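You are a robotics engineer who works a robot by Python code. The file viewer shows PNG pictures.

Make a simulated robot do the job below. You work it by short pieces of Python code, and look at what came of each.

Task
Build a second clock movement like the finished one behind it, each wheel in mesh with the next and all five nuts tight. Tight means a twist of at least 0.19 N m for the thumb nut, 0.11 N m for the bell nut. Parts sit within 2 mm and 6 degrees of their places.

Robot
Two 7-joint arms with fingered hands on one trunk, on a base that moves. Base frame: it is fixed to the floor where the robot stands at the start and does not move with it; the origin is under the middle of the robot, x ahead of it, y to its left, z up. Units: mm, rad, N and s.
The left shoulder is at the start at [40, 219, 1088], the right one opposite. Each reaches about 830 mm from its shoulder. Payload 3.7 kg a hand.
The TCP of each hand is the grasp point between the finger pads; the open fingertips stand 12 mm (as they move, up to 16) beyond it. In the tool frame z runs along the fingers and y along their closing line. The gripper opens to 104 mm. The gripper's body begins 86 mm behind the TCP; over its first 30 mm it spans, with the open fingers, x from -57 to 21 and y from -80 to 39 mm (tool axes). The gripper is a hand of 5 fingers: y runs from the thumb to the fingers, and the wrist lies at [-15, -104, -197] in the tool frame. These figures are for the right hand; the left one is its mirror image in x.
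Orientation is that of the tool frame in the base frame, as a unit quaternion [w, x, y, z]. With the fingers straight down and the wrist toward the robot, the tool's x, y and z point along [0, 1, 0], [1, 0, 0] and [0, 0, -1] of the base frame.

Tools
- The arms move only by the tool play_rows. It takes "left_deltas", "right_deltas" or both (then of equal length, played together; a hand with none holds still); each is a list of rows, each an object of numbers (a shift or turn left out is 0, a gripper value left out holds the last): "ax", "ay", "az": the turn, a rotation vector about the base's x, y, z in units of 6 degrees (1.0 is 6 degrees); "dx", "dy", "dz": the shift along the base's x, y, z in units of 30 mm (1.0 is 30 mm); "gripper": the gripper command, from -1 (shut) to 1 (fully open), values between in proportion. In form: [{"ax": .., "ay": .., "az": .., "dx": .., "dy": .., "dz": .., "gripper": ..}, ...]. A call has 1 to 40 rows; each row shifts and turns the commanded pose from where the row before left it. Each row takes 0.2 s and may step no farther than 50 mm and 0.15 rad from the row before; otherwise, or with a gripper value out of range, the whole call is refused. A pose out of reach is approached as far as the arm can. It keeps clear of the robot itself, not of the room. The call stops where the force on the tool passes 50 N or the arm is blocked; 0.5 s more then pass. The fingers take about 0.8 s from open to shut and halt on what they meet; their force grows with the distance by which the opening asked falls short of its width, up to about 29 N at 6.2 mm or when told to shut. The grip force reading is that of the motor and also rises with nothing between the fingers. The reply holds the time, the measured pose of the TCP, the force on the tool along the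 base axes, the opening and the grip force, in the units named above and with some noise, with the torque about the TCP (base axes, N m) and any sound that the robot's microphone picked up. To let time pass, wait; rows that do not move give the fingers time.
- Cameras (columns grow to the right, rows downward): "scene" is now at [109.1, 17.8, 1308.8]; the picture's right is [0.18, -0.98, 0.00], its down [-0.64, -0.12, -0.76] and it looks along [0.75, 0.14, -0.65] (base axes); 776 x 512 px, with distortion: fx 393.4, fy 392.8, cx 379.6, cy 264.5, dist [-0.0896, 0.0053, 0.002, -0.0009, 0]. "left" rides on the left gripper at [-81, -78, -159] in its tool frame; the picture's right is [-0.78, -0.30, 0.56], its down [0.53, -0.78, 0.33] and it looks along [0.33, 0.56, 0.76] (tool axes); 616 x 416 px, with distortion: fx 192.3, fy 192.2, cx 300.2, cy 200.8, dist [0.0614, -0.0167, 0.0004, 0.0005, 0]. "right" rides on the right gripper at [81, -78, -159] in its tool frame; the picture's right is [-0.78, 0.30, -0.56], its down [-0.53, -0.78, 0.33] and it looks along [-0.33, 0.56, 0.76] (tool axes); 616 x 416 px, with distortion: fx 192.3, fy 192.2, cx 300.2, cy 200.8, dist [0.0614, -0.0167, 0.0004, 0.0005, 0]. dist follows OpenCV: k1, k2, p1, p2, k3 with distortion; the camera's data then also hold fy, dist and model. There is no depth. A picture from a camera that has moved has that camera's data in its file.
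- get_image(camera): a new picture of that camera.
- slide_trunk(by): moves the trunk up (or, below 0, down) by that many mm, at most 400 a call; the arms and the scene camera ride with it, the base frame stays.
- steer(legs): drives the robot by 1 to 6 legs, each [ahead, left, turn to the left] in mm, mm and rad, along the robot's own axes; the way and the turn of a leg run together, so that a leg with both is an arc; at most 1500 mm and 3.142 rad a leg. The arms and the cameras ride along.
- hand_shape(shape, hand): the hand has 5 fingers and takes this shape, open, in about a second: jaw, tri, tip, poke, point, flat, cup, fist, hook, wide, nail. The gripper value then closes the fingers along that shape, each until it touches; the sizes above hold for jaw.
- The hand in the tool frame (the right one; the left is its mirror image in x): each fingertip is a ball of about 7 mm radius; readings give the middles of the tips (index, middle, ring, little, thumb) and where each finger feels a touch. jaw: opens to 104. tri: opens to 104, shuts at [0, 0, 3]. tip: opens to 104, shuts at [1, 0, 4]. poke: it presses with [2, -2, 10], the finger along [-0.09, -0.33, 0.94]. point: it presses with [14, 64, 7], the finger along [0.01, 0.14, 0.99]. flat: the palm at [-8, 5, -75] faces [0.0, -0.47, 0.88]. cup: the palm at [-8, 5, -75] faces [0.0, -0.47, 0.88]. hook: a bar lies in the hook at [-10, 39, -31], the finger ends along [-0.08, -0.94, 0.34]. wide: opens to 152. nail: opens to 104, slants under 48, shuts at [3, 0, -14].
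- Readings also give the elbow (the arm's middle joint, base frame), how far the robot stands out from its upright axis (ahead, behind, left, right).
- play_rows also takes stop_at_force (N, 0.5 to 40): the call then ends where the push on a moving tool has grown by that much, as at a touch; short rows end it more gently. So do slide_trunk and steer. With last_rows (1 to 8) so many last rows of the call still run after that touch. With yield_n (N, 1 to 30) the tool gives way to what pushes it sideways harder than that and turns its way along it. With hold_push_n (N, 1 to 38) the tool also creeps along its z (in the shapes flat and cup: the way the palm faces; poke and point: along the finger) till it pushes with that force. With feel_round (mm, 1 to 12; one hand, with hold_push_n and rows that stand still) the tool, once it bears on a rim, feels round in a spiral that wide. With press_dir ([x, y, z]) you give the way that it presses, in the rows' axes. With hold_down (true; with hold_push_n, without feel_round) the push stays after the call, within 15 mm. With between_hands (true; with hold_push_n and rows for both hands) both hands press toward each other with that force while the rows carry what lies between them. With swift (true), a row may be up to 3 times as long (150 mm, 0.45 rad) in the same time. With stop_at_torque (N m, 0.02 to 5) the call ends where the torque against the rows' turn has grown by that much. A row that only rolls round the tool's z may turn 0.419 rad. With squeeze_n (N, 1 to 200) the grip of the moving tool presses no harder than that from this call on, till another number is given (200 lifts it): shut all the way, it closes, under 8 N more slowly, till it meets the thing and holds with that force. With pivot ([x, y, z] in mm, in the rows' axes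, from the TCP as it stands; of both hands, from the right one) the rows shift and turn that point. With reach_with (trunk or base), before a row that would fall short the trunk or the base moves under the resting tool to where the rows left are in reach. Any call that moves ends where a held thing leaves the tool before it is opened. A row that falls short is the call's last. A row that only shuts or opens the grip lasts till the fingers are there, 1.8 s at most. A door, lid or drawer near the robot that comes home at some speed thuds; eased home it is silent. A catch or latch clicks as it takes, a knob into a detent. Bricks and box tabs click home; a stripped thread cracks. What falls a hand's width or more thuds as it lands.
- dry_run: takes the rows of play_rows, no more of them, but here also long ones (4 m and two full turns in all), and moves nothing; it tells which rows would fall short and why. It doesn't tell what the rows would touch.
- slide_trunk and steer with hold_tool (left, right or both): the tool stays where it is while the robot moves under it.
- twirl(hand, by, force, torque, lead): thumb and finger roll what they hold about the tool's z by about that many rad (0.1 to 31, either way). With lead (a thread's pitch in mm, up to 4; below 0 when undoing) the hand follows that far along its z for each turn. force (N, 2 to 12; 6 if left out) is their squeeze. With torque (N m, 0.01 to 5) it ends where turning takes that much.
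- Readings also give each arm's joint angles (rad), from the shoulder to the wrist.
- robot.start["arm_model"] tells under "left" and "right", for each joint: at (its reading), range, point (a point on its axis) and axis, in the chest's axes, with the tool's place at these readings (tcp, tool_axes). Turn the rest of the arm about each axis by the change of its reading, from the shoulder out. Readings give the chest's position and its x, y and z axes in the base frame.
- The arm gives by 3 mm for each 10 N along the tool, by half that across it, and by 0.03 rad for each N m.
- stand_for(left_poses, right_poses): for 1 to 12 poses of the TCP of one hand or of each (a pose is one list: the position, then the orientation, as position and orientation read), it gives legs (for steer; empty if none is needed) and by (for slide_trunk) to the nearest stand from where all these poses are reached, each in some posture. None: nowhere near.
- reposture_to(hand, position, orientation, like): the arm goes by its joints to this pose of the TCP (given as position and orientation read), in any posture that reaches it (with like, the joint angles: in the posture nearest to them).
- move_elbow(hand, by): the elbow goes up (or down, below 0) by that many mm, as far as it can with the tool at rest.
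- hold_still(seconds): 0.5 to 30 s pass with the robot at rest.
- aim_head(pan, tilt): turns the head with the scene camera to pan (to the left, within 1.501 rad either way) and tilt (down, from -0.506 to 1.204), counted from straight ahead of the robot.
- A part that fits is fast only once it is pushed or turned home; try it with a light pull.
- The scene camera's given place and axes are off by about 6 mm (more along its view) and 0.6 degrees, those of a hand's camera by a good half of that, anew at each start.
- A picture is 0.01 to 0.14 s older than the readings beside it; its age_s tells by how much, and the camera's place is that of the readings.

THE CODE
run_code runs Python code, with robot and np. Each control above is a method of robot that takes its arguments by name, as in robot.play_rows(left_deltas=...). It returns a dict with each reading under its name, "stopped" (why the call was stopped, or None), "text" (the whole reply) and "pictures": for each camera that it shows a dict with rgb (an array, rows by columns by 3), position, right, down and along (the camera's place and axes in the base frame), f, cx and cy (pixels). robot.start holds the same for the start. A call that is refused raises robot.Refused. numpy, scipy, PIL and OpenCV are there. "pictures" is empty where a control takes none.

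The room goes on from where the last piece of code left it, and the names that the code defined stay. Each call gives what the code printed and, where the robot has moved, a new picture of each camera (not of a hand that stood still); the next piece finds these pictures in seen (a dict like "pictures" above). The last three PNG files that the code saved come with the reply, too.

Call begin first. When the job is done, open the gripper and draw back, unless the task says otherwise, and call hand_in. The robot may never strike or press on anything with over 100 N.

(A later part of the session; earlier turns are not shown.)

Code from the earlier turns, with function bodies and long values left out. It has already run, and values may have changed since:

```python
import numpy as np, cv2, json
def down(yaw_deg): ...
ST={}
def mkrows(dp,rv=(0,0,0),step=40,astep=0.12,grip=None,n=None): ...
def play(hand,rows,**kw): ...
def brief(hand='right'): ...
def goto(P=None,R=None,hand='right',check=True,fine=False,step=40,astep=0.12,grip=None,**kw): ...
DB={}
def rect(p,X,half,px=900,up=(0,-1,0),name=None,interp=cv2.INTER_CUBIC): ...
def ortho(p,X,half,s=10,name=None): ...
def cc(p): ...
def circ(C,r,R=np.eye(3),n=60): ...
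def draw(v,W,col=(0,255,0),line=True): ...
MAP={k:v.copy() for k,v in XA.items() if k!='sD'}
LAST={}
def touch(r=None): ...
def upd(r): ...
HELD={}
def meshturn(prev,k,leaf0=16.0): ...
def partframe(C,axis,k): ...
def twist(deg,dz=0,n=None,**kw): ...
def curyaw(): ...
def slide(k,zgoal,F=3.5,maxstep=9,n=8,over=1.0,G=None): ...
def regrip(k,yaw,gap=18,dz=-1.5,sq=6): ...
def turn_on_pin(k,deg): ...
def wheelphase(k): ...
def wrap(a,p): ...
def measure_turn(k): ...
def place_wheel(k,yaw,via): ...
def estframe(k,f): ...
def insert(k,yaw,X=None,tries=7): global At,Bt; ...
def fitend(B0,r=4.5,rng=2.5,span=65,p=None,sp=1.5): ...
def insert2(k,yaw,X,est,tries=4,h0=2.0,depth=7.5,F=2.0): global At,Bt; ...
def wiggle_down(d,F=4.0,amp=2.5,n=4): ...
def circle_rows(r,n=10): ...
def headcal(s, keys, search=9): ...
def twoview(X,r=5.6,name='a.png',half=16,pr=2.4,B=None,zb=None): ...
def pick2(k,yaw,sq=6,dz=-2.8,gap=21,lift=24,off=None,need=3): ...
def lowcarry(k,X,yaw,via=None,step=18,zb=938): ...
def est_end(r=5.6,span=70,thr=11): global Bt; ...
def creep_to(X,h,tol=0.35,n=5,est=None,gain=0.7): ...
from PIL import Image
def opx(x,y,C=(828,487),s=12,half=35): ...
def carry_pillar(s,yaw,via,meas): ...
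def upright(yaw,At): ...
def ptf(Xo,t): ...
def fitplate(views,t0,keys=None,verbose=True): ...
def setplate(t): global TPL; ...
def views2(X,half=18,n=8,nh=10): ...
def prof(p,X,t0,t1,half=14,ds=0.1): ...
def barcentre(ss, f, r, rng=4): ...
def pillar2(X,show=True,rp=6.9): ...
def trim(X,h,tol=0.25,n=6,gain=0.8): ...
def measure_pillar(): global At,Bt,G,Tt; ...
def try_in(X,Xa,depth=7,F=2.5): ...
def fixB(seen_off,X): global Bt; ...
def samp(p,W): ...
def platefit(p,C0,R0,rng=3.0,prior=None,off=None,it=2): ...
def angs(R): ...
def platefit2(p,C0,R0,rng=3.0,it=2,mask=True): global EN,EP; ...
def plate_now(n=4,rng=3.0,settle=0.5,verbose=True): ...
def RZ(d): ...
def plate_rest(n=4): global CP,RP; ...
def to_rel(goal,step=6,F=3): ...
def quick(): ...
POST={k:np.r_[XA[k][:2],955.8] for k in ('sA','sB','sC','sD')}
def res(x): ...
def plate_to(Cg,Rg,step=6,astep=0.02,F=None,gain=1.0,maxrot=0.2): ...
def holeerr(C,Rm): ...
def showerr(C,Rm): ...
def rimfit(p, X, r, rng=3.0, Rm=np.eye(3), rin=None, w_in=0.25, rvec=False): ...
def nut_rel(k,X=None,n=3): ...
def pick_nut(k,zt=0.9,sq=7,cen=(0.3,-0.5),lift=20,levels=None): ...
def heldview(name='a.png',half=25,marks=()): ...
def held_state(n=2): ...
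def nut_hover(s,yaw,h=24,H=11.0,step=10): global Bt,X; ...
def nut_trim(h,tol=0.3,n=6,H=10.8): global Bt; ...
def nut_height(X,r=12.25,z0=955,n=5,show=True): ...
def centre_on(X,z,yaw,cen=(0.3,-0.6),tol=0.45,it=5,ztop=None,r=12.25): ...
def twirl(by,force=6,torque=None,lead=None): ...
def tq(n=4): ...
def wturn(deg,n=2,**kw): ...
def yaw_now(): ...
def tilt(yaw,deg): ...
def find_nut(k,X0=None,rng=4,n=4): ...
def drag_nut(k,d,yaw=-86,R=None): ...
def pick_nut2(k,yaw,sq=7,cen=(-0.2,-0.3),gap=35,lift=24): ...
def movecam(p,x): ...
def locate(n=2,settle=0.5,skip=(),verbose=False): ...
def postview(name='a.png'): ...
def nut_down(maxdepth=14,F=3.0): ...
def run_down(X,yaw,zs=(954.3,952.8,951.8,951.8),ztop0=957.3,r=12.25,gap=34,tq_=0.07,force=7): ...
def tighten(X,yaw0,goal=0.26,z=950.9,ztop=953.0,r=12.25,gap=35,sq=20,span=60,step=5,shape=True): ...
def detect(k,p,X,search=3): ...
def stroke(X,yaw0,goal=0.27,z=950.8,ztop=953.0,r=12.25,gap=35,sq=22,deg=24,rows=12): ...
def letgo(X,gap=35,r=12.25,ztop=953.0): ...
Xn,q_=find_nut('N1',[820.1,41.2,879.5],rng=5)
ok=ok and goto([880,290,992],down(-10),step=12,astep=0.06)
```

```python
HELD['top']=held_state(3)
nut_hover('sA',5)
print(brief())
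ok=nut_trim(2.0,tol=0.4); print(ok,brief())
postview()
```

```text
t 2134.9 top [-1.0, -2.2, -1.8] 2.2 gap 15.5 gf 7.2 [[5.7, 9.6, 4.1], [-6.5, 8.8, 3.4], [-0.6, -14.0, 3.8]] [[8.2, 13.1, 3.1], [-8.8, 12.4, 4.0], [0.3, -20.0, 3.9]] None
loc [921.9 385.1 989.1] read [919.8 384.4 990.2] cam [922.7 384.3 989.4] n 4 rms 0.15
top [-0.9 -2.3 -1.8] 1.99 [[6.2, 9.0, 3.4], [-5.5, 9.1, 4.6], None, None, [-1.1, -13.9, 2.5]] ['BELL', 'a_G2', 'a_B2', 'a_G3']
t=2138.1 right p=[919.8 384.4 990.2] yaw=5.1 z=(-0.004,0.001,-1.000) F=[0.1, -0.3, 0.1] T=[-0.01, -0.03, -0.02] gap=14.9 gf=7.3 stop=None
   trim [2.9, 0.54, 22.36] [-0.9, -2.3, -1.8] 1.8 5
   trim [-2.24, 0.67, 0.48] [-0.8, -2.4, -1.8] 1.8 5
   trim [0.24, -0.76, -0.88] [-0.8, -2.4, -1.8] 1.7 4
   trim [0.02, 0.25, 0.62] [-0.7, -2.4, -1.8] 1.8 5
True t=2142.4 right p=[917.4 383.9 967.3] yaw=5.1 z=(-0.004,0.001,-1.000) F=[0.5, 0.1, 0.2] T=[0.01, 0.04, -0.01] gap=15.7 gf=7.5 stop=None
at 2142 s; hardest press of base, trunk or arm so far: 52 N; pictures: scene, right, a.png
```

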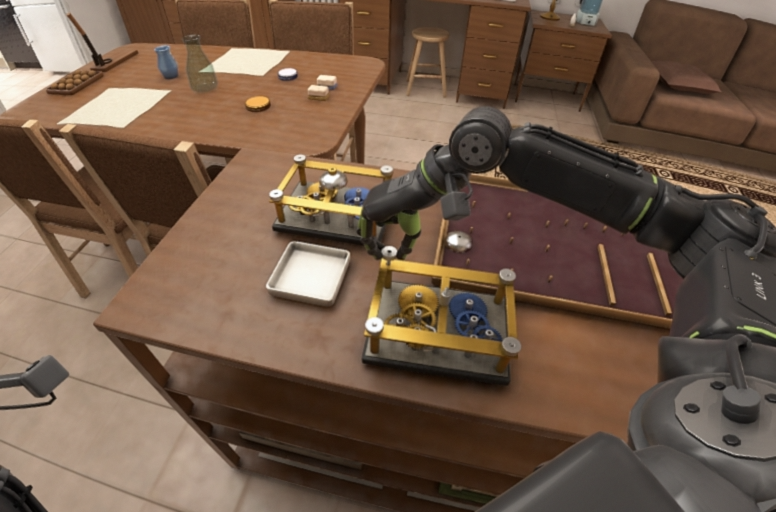

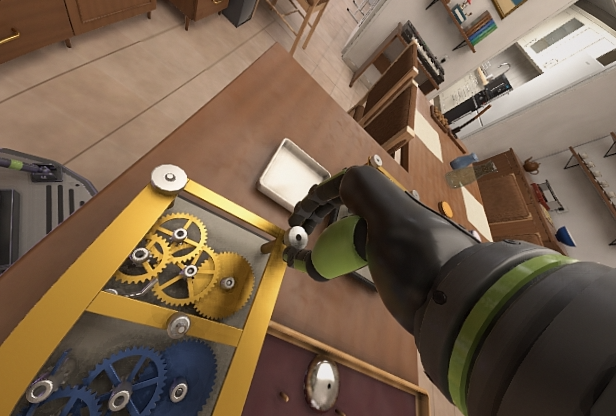

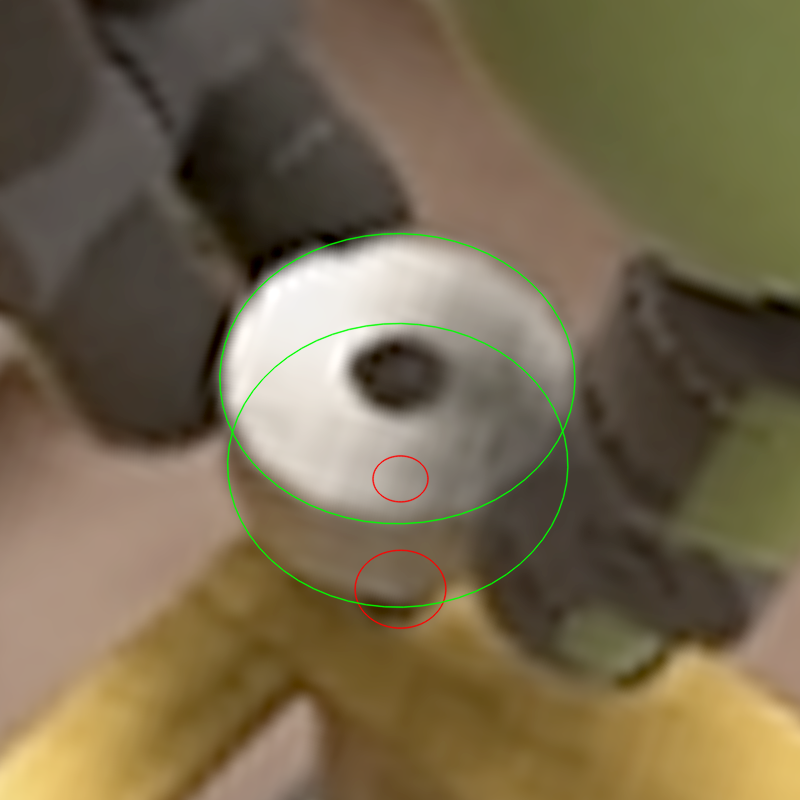

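```python
ok=nut_down(); print(ok,brief(),touch())
postview()
```

```text
t=2144.7 right p=[918.9 383.6 961.6] yaw=5.1 z=(-0.004,0.001,-1.000) F=[1.2, -1.4, 0.9] T=[0.0, -0.04, -0.02] gap=15.6 gf=7.2 stop=None
    [ 0.2  0.1 -4.2]
    [ 0.6 -0.9 -8.7] [-0.05, 0.12, -0.35] False [[4.5, 9.4, 3.9], [-6.3, 8.7, 4.0], [-0.8, -14.9, 2.3]]
    [  0.6  -0.3 -10. ] [0.43, -1.58, -0.28] True [[4.1, 9.2, 4.3], [-5.8, 9.0, 3.8], [-1.2, -14.1, 2.5]]
    [  1.2  -0.7 -10.3] [-2.09, 1.22, 0.93] True [[4.9, 7.9, 3.3], [-6.3, 8.8, 3.7], [-0.9, -14.9, 4.2]]
True t=2155.3 right p=[919.1 383.3 953.8] yaw=5.1 z=(-0.004,0.001,-1.000) F=[-1.5, 1.8, 0.5] T=[0.01, 0.02, 0.0] gap=15.4 gf=6.9 stop=None [[4.9, 7.9, 3.3], [-6.3, 8.8, 3.7], None, None, [-0.9, -14.9, 4.2]]
at 2155 s; hardest press of base, trunk or arm so far: 52 N; pictures: scene, right, a.png
```

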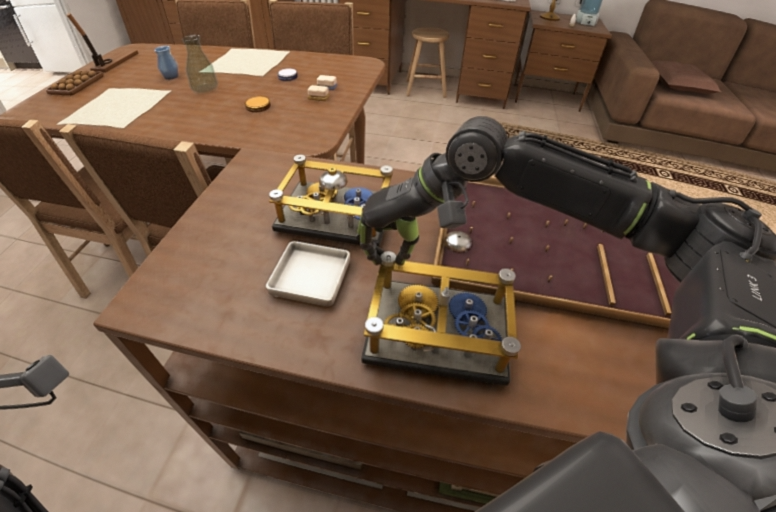

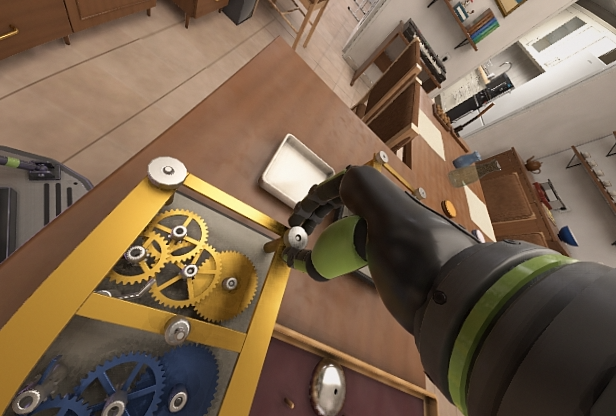

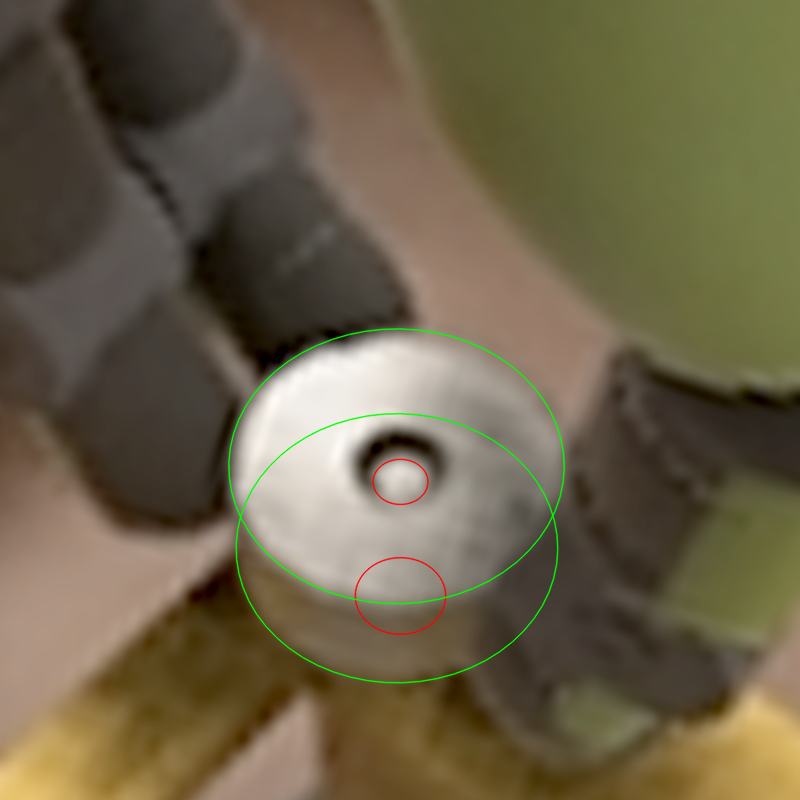

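```python
X=POST['sA'].copy()
out=run_down(X,5); print(out)
```

```text
nut top z 956.89 lateral -0.04 q 2.0 loc 4
   centre [-2.65, 0.02, -24.5] [-0.1, -0.2, -0.1] 5
   centre [-0.54, -0.63, -0.65] [0.0, -0.2, -0.1] 4
   centre [0.16, -0.26, 0.37] [-0.0, -0.3, -0.1] 4
time: 2187.0 | right_position: [917.2, 381.0, 952.8] | right_ft_force: [0.8, 0.4, 0.1] | right_ft_torque: [0.04, 0.03, -0.02] | right_finger_gap: 26.1 | right_finger_force: 0.0 | right_fingertips: [[6.0, 19.6, 5.0], [-8.3, -3.1, -51.1], [-25.4, -6.4, -58.2], [-37.3, -7.0, -65.4], [-5.4, -20.5, 2.9]] | fingers rolled: 6.301 | strokes: 9
time: 2208.4 | right_position: [914.5, 382.8, 952.3] | right_ft_force: [-0.7, 0.3, -0.2] | right_ft_torque: [-0.03, 0.02, -0.02] | right_finger_gap: 28.1 | right_finger_force: 0.1 | right_fingertips: [[6.1, 22.1, 4.6], [-7.9, -2.6, -51.2], [-25.0, -6.2, -59.1], [-37.3, -6.7, -64.4], [-5.6, -20.3, 2.9]] | fingers rolled: 6.266 | strokes: 9
time: 2229.4 | right_position: [915.7, 381.6, 952.0] | right_ft_force: [0.4, -0.6, -0.1] | right_ft_torque: [0.0, 0.0, -0.02] | right_finger_gap: 31.1 | right_finger_force: 0.0 | right_fingertips: [[6.9, 21.8, 3.2], [-9.0, -2.5, -50.2], [-25.2, -7.0, -57.3], [-36.0, -7.4, -64.4], [-5.1, -21.1, 3.5]] | fingers rolled: 6.109 | strokes: 9 | stopped: the twist at the wrist rose to the torque asked for
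t=2231.7 right p=[916.8 382.5 979.1] yaw=5.1 z=(-0.004,0.001,-1.000) F=[0.1, 0.3, 0.1] T=[0.03, 0.0, 0.01] gap=36.3 gf=0.1 stop=None
   nut top z 952.93 lateral 0.06 q 2.2 loc 5
(np.float64(952.9312655864165), array([916.7, 383.4, 952.8]))
at 2232 s; hardest press of base, trunk or arm so far: 52 N; pictures: scene, right, a.png
```

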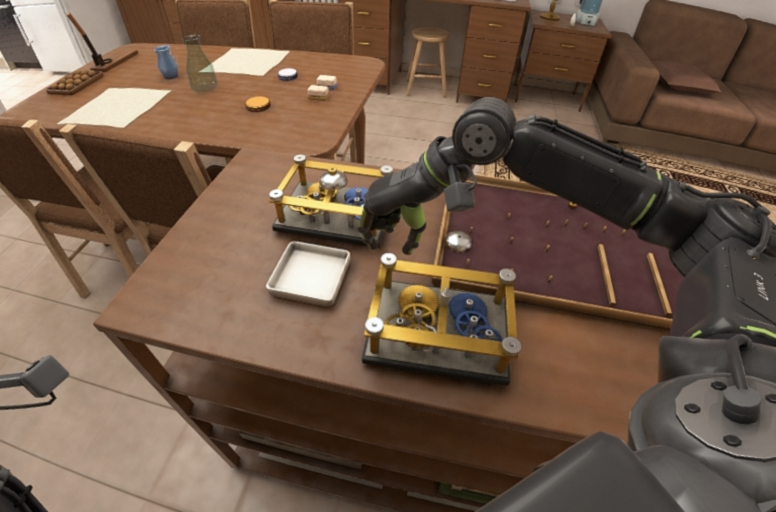

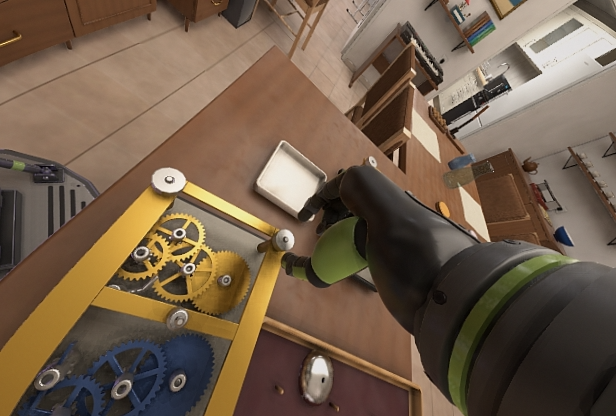

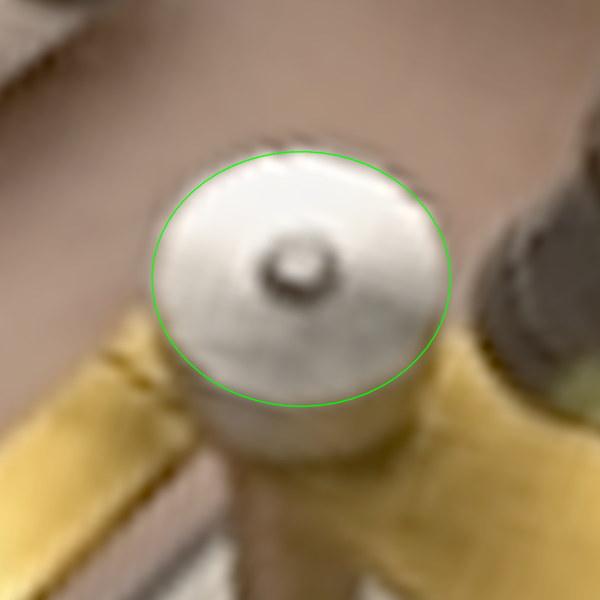

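```python
upd(robot.hand_shape(shape='tri',hand='right'))
t_=stroke(X,40,goal=0.27); print(t_)
```

```text
centre [-0.0, 0.32, -14.32] [-0.3, 0.3, -0.0] 6
   centre [0.33, -0.18, 0.7] [-0.3, 0.1, -0.1] 7
   centre [-0.49, 0.19, -0.6] [-0.2, 0.2, -0.1] 5
   centre [-0.45, 0.31, -14.49] [-0.2, 0.1, -0.1] 6
   centre [0.35, -0.61, 0.43] [-0.3, 0.1, -0.1] 6
   centre [0.41, -0.53, 0.31] [-0.3, 0.1, -0.1] 6
t=2246.1 right p=[914.2 382.4 950.8] yaw=40.1 z=(0.002,0.004,-1.000) F=[-0.5, -0.1, -0.5] T=[0.0, -0.03, 0.02] gap=35.1 gf=0.1 stop=None None T0 -0.013
[0.015, 0.005, -0.02] [-0.5  1.5  0.1] 22.0 [[5.7, 10.1, 4.6], [-7.1, 11.4, 4.0], None, None, [0.3, -12.7, 2.8]]
t=2251.8 right p=[915.4 383.6 950.3] yaw=16.4 z=(0.000,0.000,-1.000) F=[-1.5, 4.3, 0.2] T=[0.02, 0.01, 0.21] gap=14.9 gf=22.0 stop=None [[6.2, 10.2, 2.3], [-7.5, 11.1, 4.3], None, None, [-1.6, -12.4, 3.0]] []
[0.21, 0.21, 0.21, 0.21, 0.21, 0.21, 0.21] 0.21
held 0.200 [-1.5  3.4 -0. ] [[6.6, 9.9, 2.5], [-8.7, 11.3, 3.2], None, None, [-1.4, -12.0, 2.5]]
0.20000000000000004
at 2253 s; hardest press of base, trunk or arm so far: 52 N; pictures: scene, right
```

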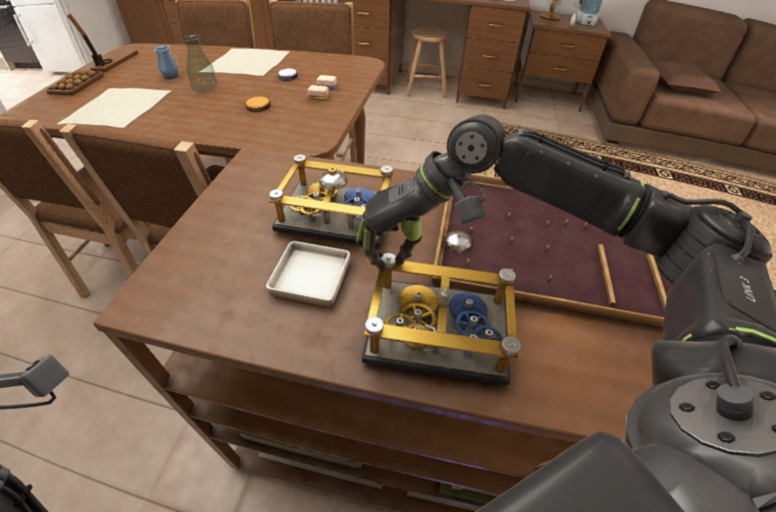

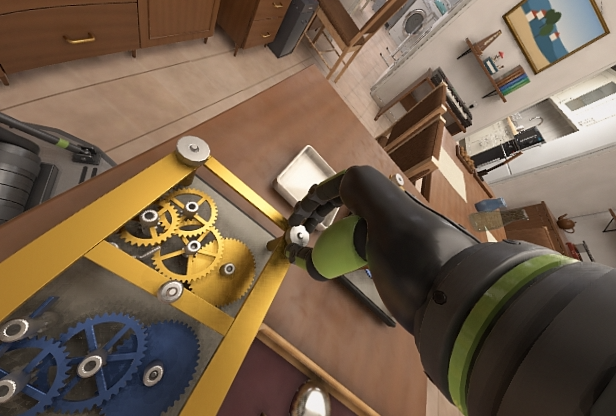

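```python
for i in range(4):
    wturn(-5,n=3)
    T,F=tq(4)
    print('yaw %.1f Tz %.3f'%(yaw_now(),T[2]),np.round(F,1).tolist(),[t for t in (touch() or []) if t],[l for l in ST['text'].split('\n') if 'heard' in l])
    if T[2]>0.255: break
```

```text
yaw 11.6 Tz 0.198 [-0.8, 2.3, -0.1] [[5.9, 9.8, 3.1], [-5.8, 11.2, 4.4], [-0.4, -11.7, 4.1]] []
yaw 6.2 Tz 0.210 [-0.5, 3.1, -0.1] [[6.7, 10.0, 4.0], [-6.1, 11.1, 3.3], [1.6, -11.9, 2.7]] []
yaw 1.5 Tz 0.185 [-0.1, 1.1, -0.0] [[6.3, 10.0, 4.1], [-7.6, 11.5, 3.8], [1.4, -11.8, 2.9]] []
yaw -3.6 Tz 0.240 [-2.0, 3.3, 0.1] [[5.9, 10.2, 4.1], [-7.2, 11.9, 4.0], [0.3, -12.0, 2.5]] []
at 2265 s; hardest press of base, trunk or arm so far: 52 N; pictures: scene, right
```

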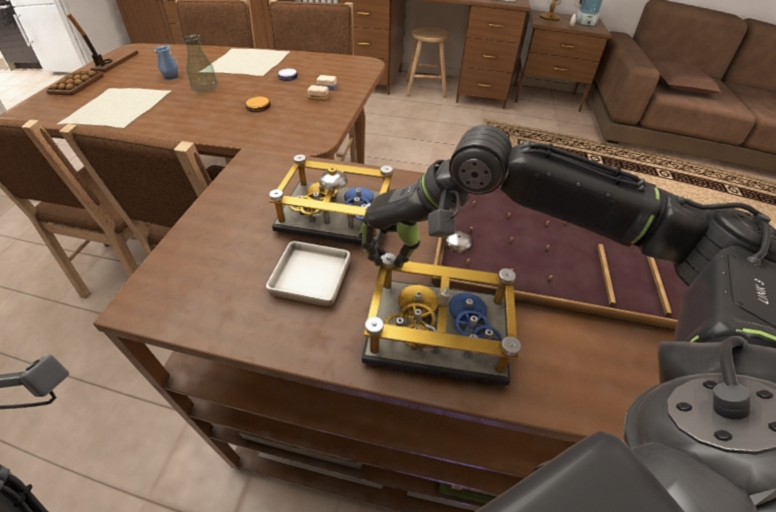

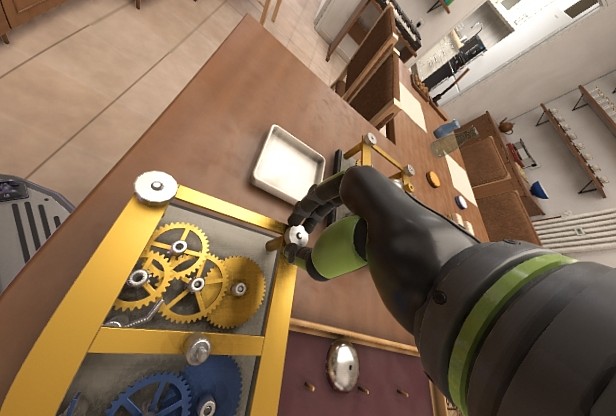

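```python
letgo(X)
t_=stroke(X,40,goal=0.27,sq=24); print(t_)
```

```text
t=2269.1 right p=[916.5 381.6 984.4] yaw=-4.0 z=(0.006,-0.003,-1.000) F=[-0.3, 0.5, -0.6] T=[0.03, -0.02, 0.0] gap=34.9 gf=0.2 stop=None
   nut top z 953.24 lateral -0.38 q 2.2 loc 4
   centre [-0.17, -2.08, -12.31] [-0.1, -0.2, -0.1] 6
   centre [-0.16, 0.0, -0.42] [-0.1, -0.2, -0.1] 6
   centre [-0.12, 0.01, -14.49] [-0.1, -0.2, -0.1] 6
   centre [0.14, -0.71, -0.31] [-0.1, -0.3, -0.1] 6
   centre [0.18, 0.67, 0.31] [-0.1, -0.2, -0.1] 5
   centre [-0.58, 0.11, -0.17] [-0.1, -0.2, -0.1] 5
t=2281.9 right p=[916.5 381.9 952.3] yaw=40.1 z=(-0.004,0.002,-1.000) F=[-0.5, 0.3, 0.6] T=[0.04, 0.01, -0.04] gap=34.9 gf=0.1 stop=None None T0 -0.007
[0.015, 0.005, -0.02] [-0.6 -2.7 -0.1] 23.9 [[6.7, 11.3, 4.3], [-7.8, 12.5, 3.4], None, None, [-0.5, -11.3, 2.8]]
t=2288.3 right p=[916.8 382.9 950.3] yaw=16.4 z=(0.000,0.000,-1.000) F=[-1.0, 2.1, 0.8] T=[-0.01, 0.04, 0.27] gap=14.3 gf=23.7 stop=None [[7.0, 10.6, 2.8], [-6.0, 11.7, 4.2], None, None, [1.4, -11.3, 2.6]] []
[0.27, 0.27, 0.27, 0.27, 0.27, 0.27, 0.27] 0.27
held 0.233 [-0.9  2.3  0.1] [[7.3, 10.9, 3.2], [-5.8, 12.2, 4.0], None, None, [1.1, -10.8, 2.3]]
0.2333333333333333
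at 2290 s; hardest press of base, trunk or arm so far: 52 N; pictures: scene, right, a.png
```

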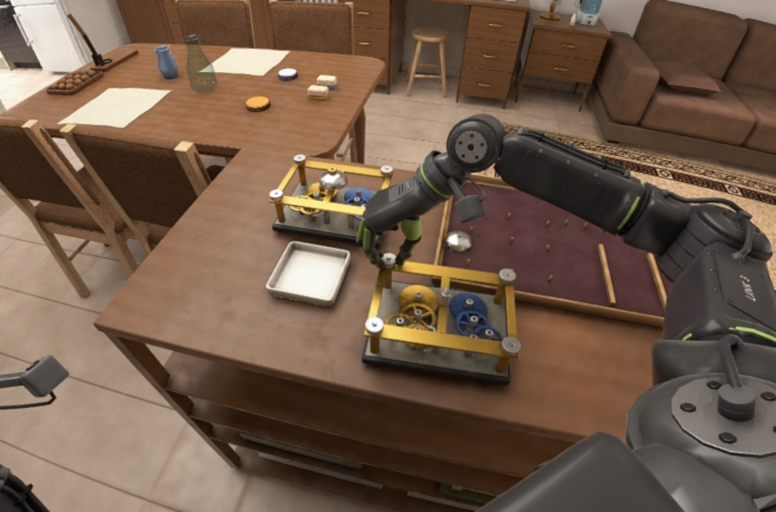

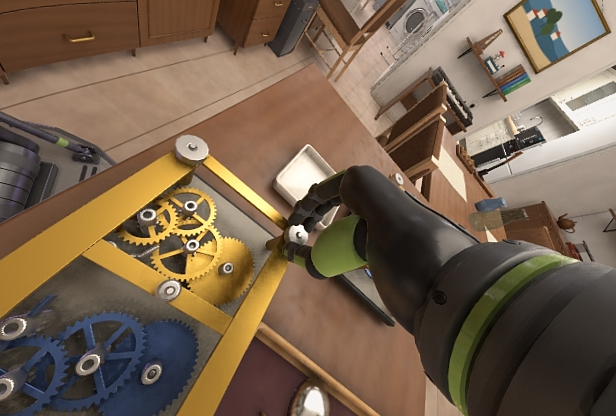

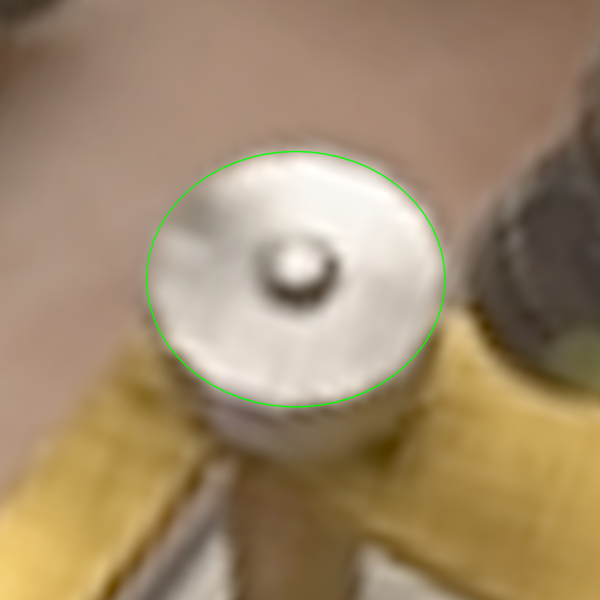

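```python
wturn(-10,n=5,stop_at_torque=0.07)
print(brief())
T,F=tq(6); print('yaw %.1f Tz %.3f'%(yaw_now(),T[2]),np.round(F,1).tolist(),[t for t in (touch() or []) if t],[l for l in ST['text'].split('\n') if 'heard' in l])
letgo(X)
```

```text
t=2291.1 right p=[915.6 382.4 950.9] yaw=6.7 z=(-0.005,0.007,-1.000) F=[-2.4, 2.3, 0.6] T=[-0.04, 0.0, 0.31] gap=14.4 gf=24.2 stop=None
yaw 6.6 Tz 0.273 [-1.4, 2.8, -0.1] [[5.5, 9.4, 2.8], [-8.3, 10.3, 3.9], [-0.9, -10.5, 3.2]] []
t=2297.8 right p=[917.2 382.1 983.7] yaw=6.2 z=(-0.006,0.005,-1.000) F=[-1.1, 0.5, -0.2] T=[0.03, -0.05, 0.01] gap=36.4 gf=0.1 stop=None
   nut top z 952.91 lateral 0.09 q 2.4 loc 5
at 2298 s; hardest press of base, trunk or arm so far: 52 N; pictures: scene, right, a.png
```

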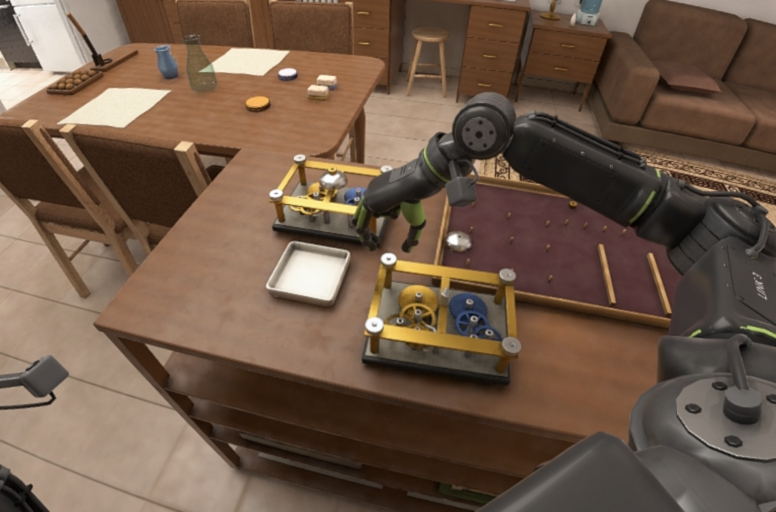

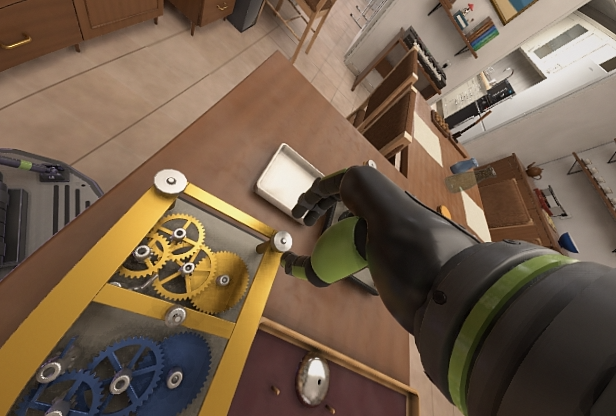

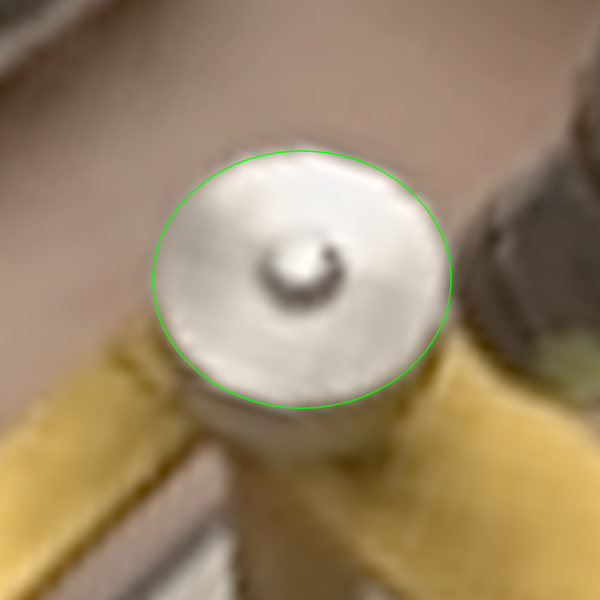

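```python
print(list(DB.keys())); print({k:np.round(v,1).tolist() for k,v in MAP.items()})
ok=goto([880,300,1000],down(-10),step=25,astep=0.1)
ok=ok and goto([800,190,945],down(-60),step=25,astep=0.12)
locate(n=6,verbose=True); DB['bell1']=LAST['p']
v=rect(LAST['p'],np.array([819.6,222.7,877]),45,700,up=(0,0,1))
Image.fromarray(v['rgb']).save('a.png')
ims=[]
for k in ['f1','f2','f3','f4','f5']:
    p=cc(DB[k]); Xb=MAP['f_NB']-[0,0,15]
    try:
        w=rect(p,Xb,45,400,up=(0,0,1)); ims.append(w['rgb']); d=p['position']-Xb; print(k,np.round(d),np.degrees(np.arcsin(d[2]/np.linalg.norm(d))))
    except Exception as e: print(k,e)
Image.fromarray(np.hstack(ims)).save('b.png')
```

```text
['f1', 'f2', 'f5', 'f3', 'f4', 't1', 'c1', 'c2', 'c3', 'c4', 'c5', 'c6', 'c7', 'c8', 'c9', 'b1', 'b2', 'b3', 'b4', 'b5', 'b6', 'last', 'g1a', 'tmp', 'g2a', 'tmp2']
{'BELL': [819.6, 222.7, 885.5], 'NB': [595.7, 29.5, 880.3], 'a_G2': [850.9, 446.5, 920.5], 'a_B2': [767.7, 433.0, 920.7], 'a_G3': [871.8, 474.0, 926.6], 'f_NB': [1079.0, 215.3, 979.1], 'f_N3': [980.6, 270.5, 952.4], 'f_B2': [1030.4, 217.1, 920.4], 'f_B3': [1007.3, 240.2, 926.5], 'a_B3': [743.6, 454.9, 926.4], 'a_G4': [843.4, 485.7, 932.8], 'a_FLY': [764.7, 474.3, 932.6], 'r_C': [731.9, 357.8, 953.0]}
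loc [802.6 189.7 944.2] read [801.7 189.1 943.4] cam [802.9 189.4 944.5] n 2 rms 0.09
f1 [ 10.   6. 175.] 86.11845470355091
f2 [ 53.  13. 186.] 73.6184995346791
f3 [ 50. -38. 190.] 71.72892002120672
f4 [110.   1. 156.] 54.95673629579334
f5 [ 15. 170. 140.] 39.436165665955
at 2302 s; hardest press of base, trunk or arm so far: 52 N; pictures: scene, right, a.png, b.png
```

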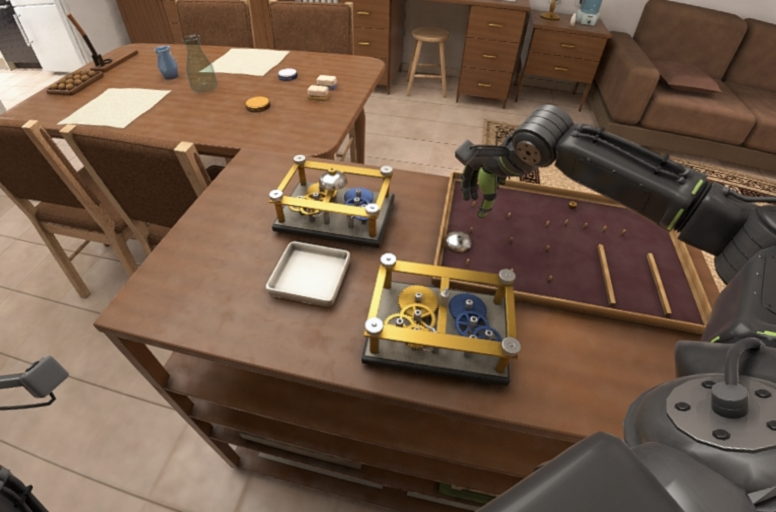

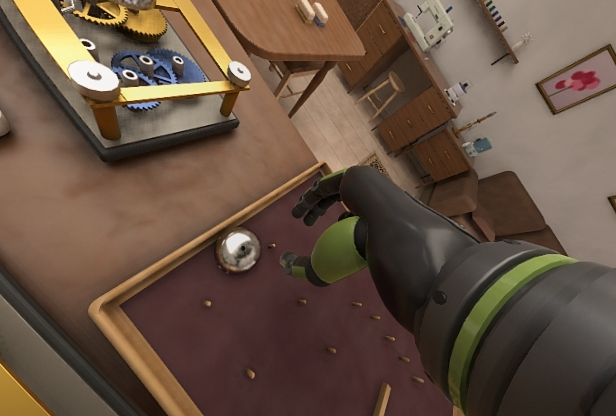

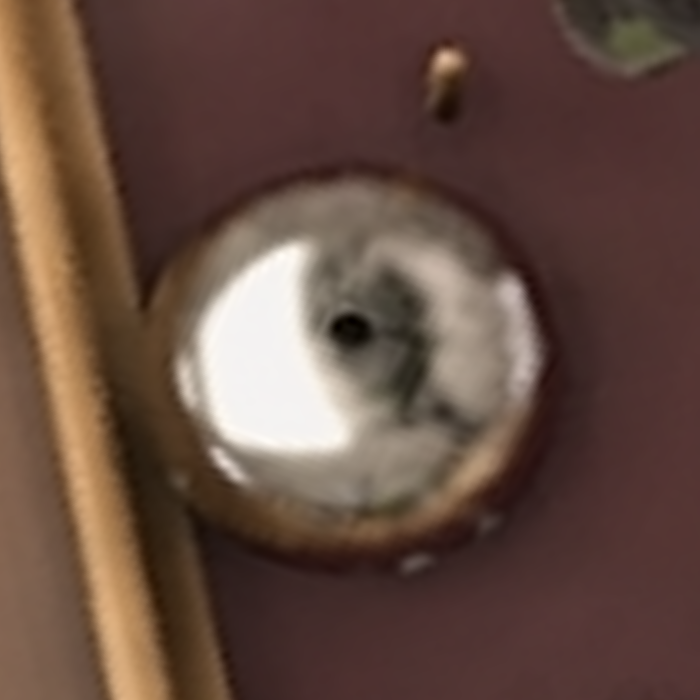

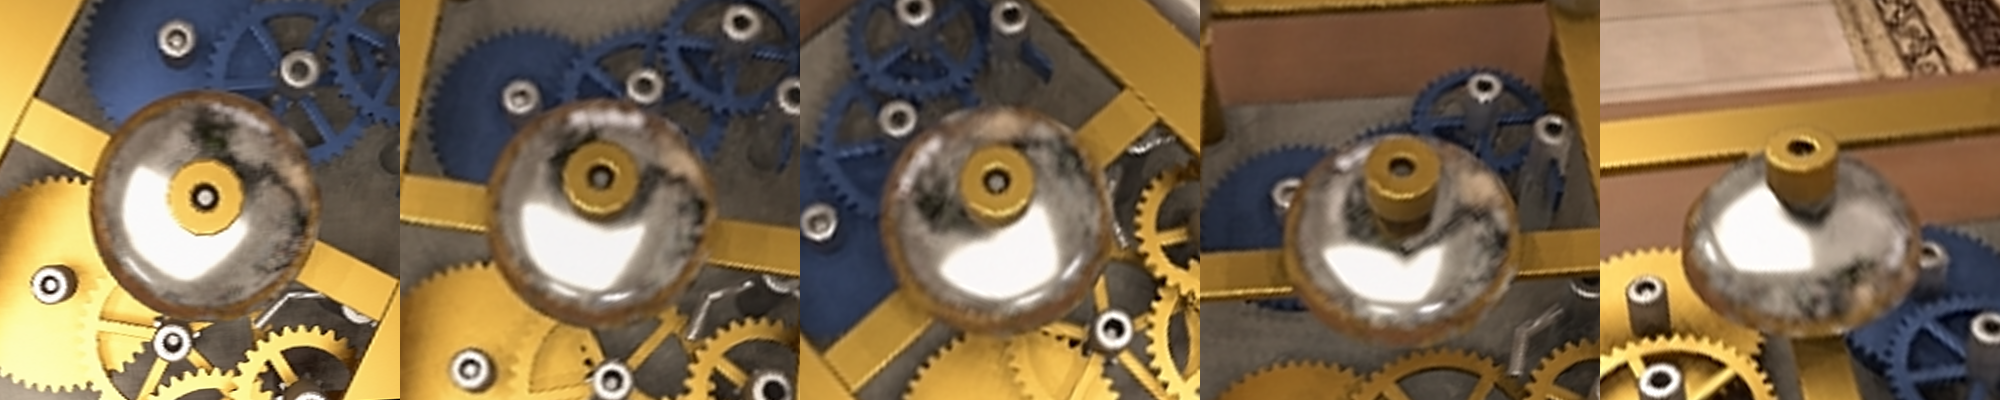

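```python
C=np.array([815,222,866.])
im=ortho(DB['bell1'],C,70,s=6).copy()
for gx in range(750,890,10):
    a=opx(C,70,6,np.array([gx,152,866.])) if False else None
Image.fromarray(im).save('a.png')
ok=goto([800,200,915],down(-25),step=25,astep=0.12)
locate(n=8,verbose=True); DB['bell2']=LAST['p']
Xb=MAP['f_NB']-[0,0,18]
d=LAST['p']['position']-Xb; print(d,np.degrees(np.arcsin(d[2]/np.linalg.norm(d))))
w=rect(LAST['p'],Xb,40,800,up=(0,0,1)); w2=rect(cc(DB['f5']),Xb,40,800,up=(0,0,1))
Image.fromarray(np.hstack([w['rgb'],w2['rgb']])).save('b.png')
```

```text
loc [800.9 201.  916.6] read [800.5 201.  916.8] cam [801.2 201.  917. ] n 3 rms 0.32
[-317.4   97.3  121.6] 20.107682847202085
at 2304 s; hardest press of base, trunk or arm so far: 52 N; pictures: scene, right, a.png, b.png
```

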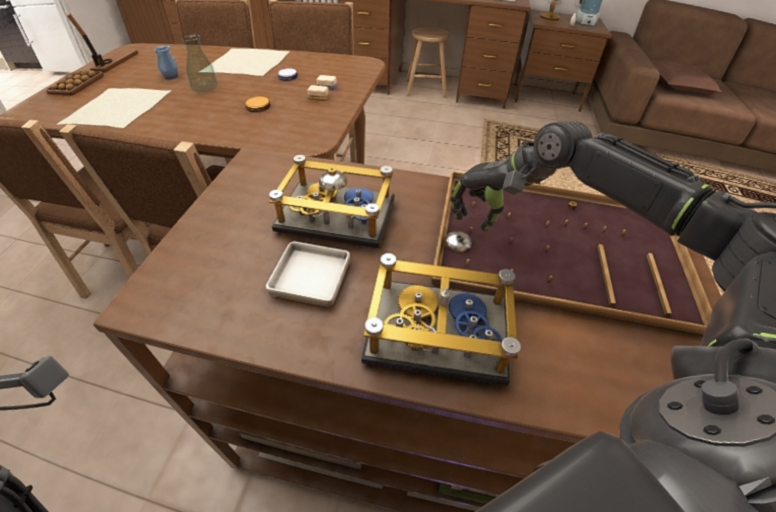

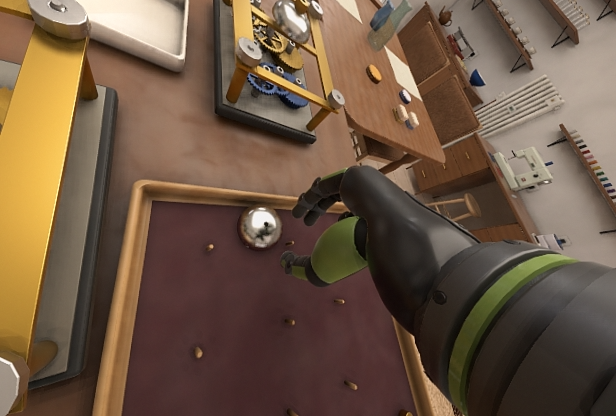

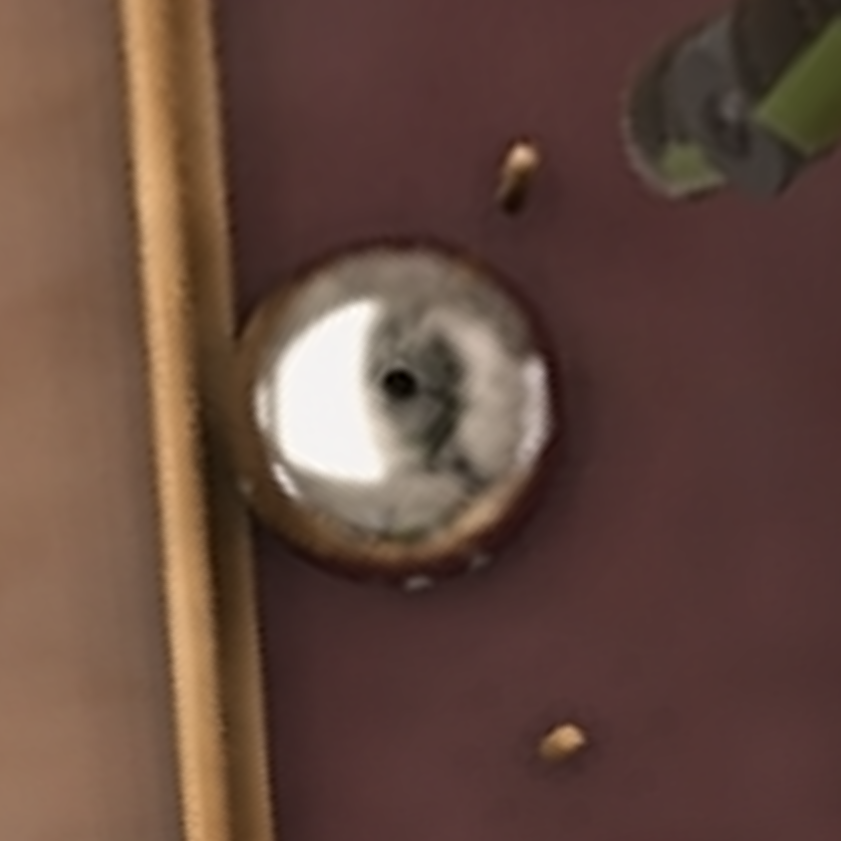

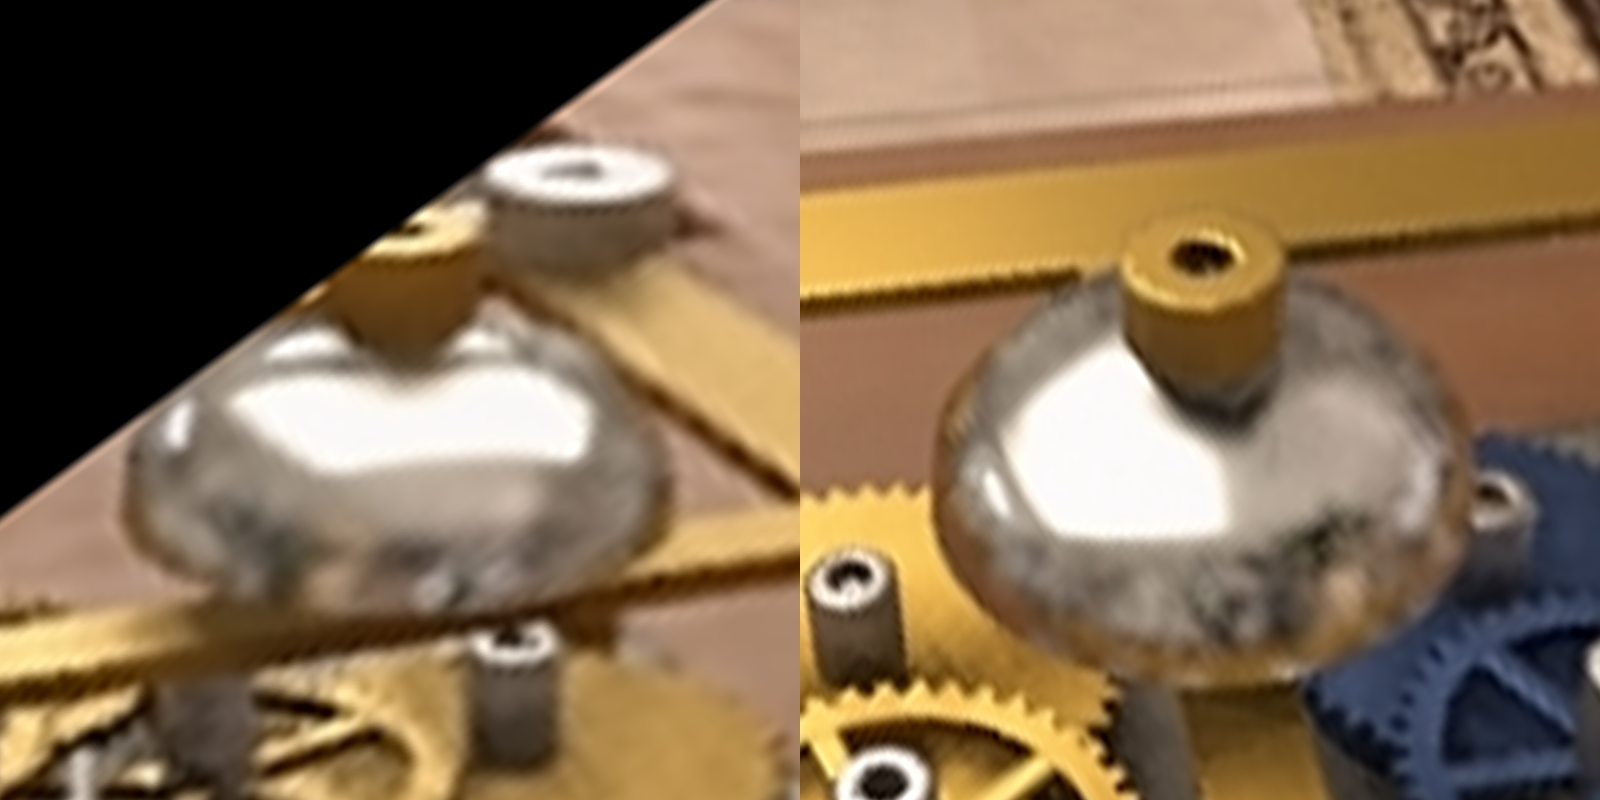

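```python
XS=np.array([816.0,433.6,978.6])
ok=goto([810,260,1010],down(-15),step=25,astep=0.12)
views=[]
for i,(P_,yw) in enumerate([([816,433.6,1012],10),([816,425,1012],65)]):
    ok=ok and goto(P_,down(yw),step=25,astep=0.12)
    assert ok
    locate(n=10,verbose=True); DB['stud%d'%i]=LAST['p']; print(brief(),list(LAST['ob']),ST['right_elbow'])
    v=rect(LAST['p'],XS-[0,0,10],22,800,up=(0,0,1))
    v['rgb']=(255*(v['rgb']/255.)**0.8).astype(np.uint8)
    draw(v,circ(XS,1.5),(255,0,0)); draw(v,circ(XS-[0,0,14.6],7),(0,255,0)); draw(v,circ(XS-[0,0,14.6],2.25),(0,255,0))
    views.append(v['rgb'])
Image.fromarray(np.hstack(views)).save('a.png')
```

```text
loc [ 818.8  436.5 1012.7] read [ 817.5  436.3 1012. ] cam [ 819.7  435.3 1012.9] n 7 rms 0.23
t=2308.9 right p=[ 817.5  436.3 1012. ] yaw=10.0 z=(0.004,0.007,-1.000) F=[0.2, -0.2, 0.3] T=[0.02, 0.01, 0.0] gap=36.4 gf=0.1 stop=None ['a_G2', 'a_B2', 'a_G3', 'a_B3', 'a_G4', 'a_FLY', 'r_C'] [415.2, 470.0, 1193.9]
loc [ 814.7  423.5 1013.9] read [ 814.3  422.  1012.9] cam [ 816.   422.4 1014.2] n 6 rms 0.19
t=2311.6 right p=[ 814.3  422.  1012.9] yaw=65.0 z=(-0.003,0.003,-1.000) F=[0.3, -0.9, -0.4] T=[-0.01, 0.03, 0.02] gap=36.4 gf=0.1 stop=None ['a_G2', 'a_B2', 'a_B3', 'a_G4', 'a_FLY', 'r_C'] [502.2, 420.5, 1139.1]
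at 2312 s; hardest press of base, trunk or arm so far: 52 N; pictures: scene, right, a.png
```

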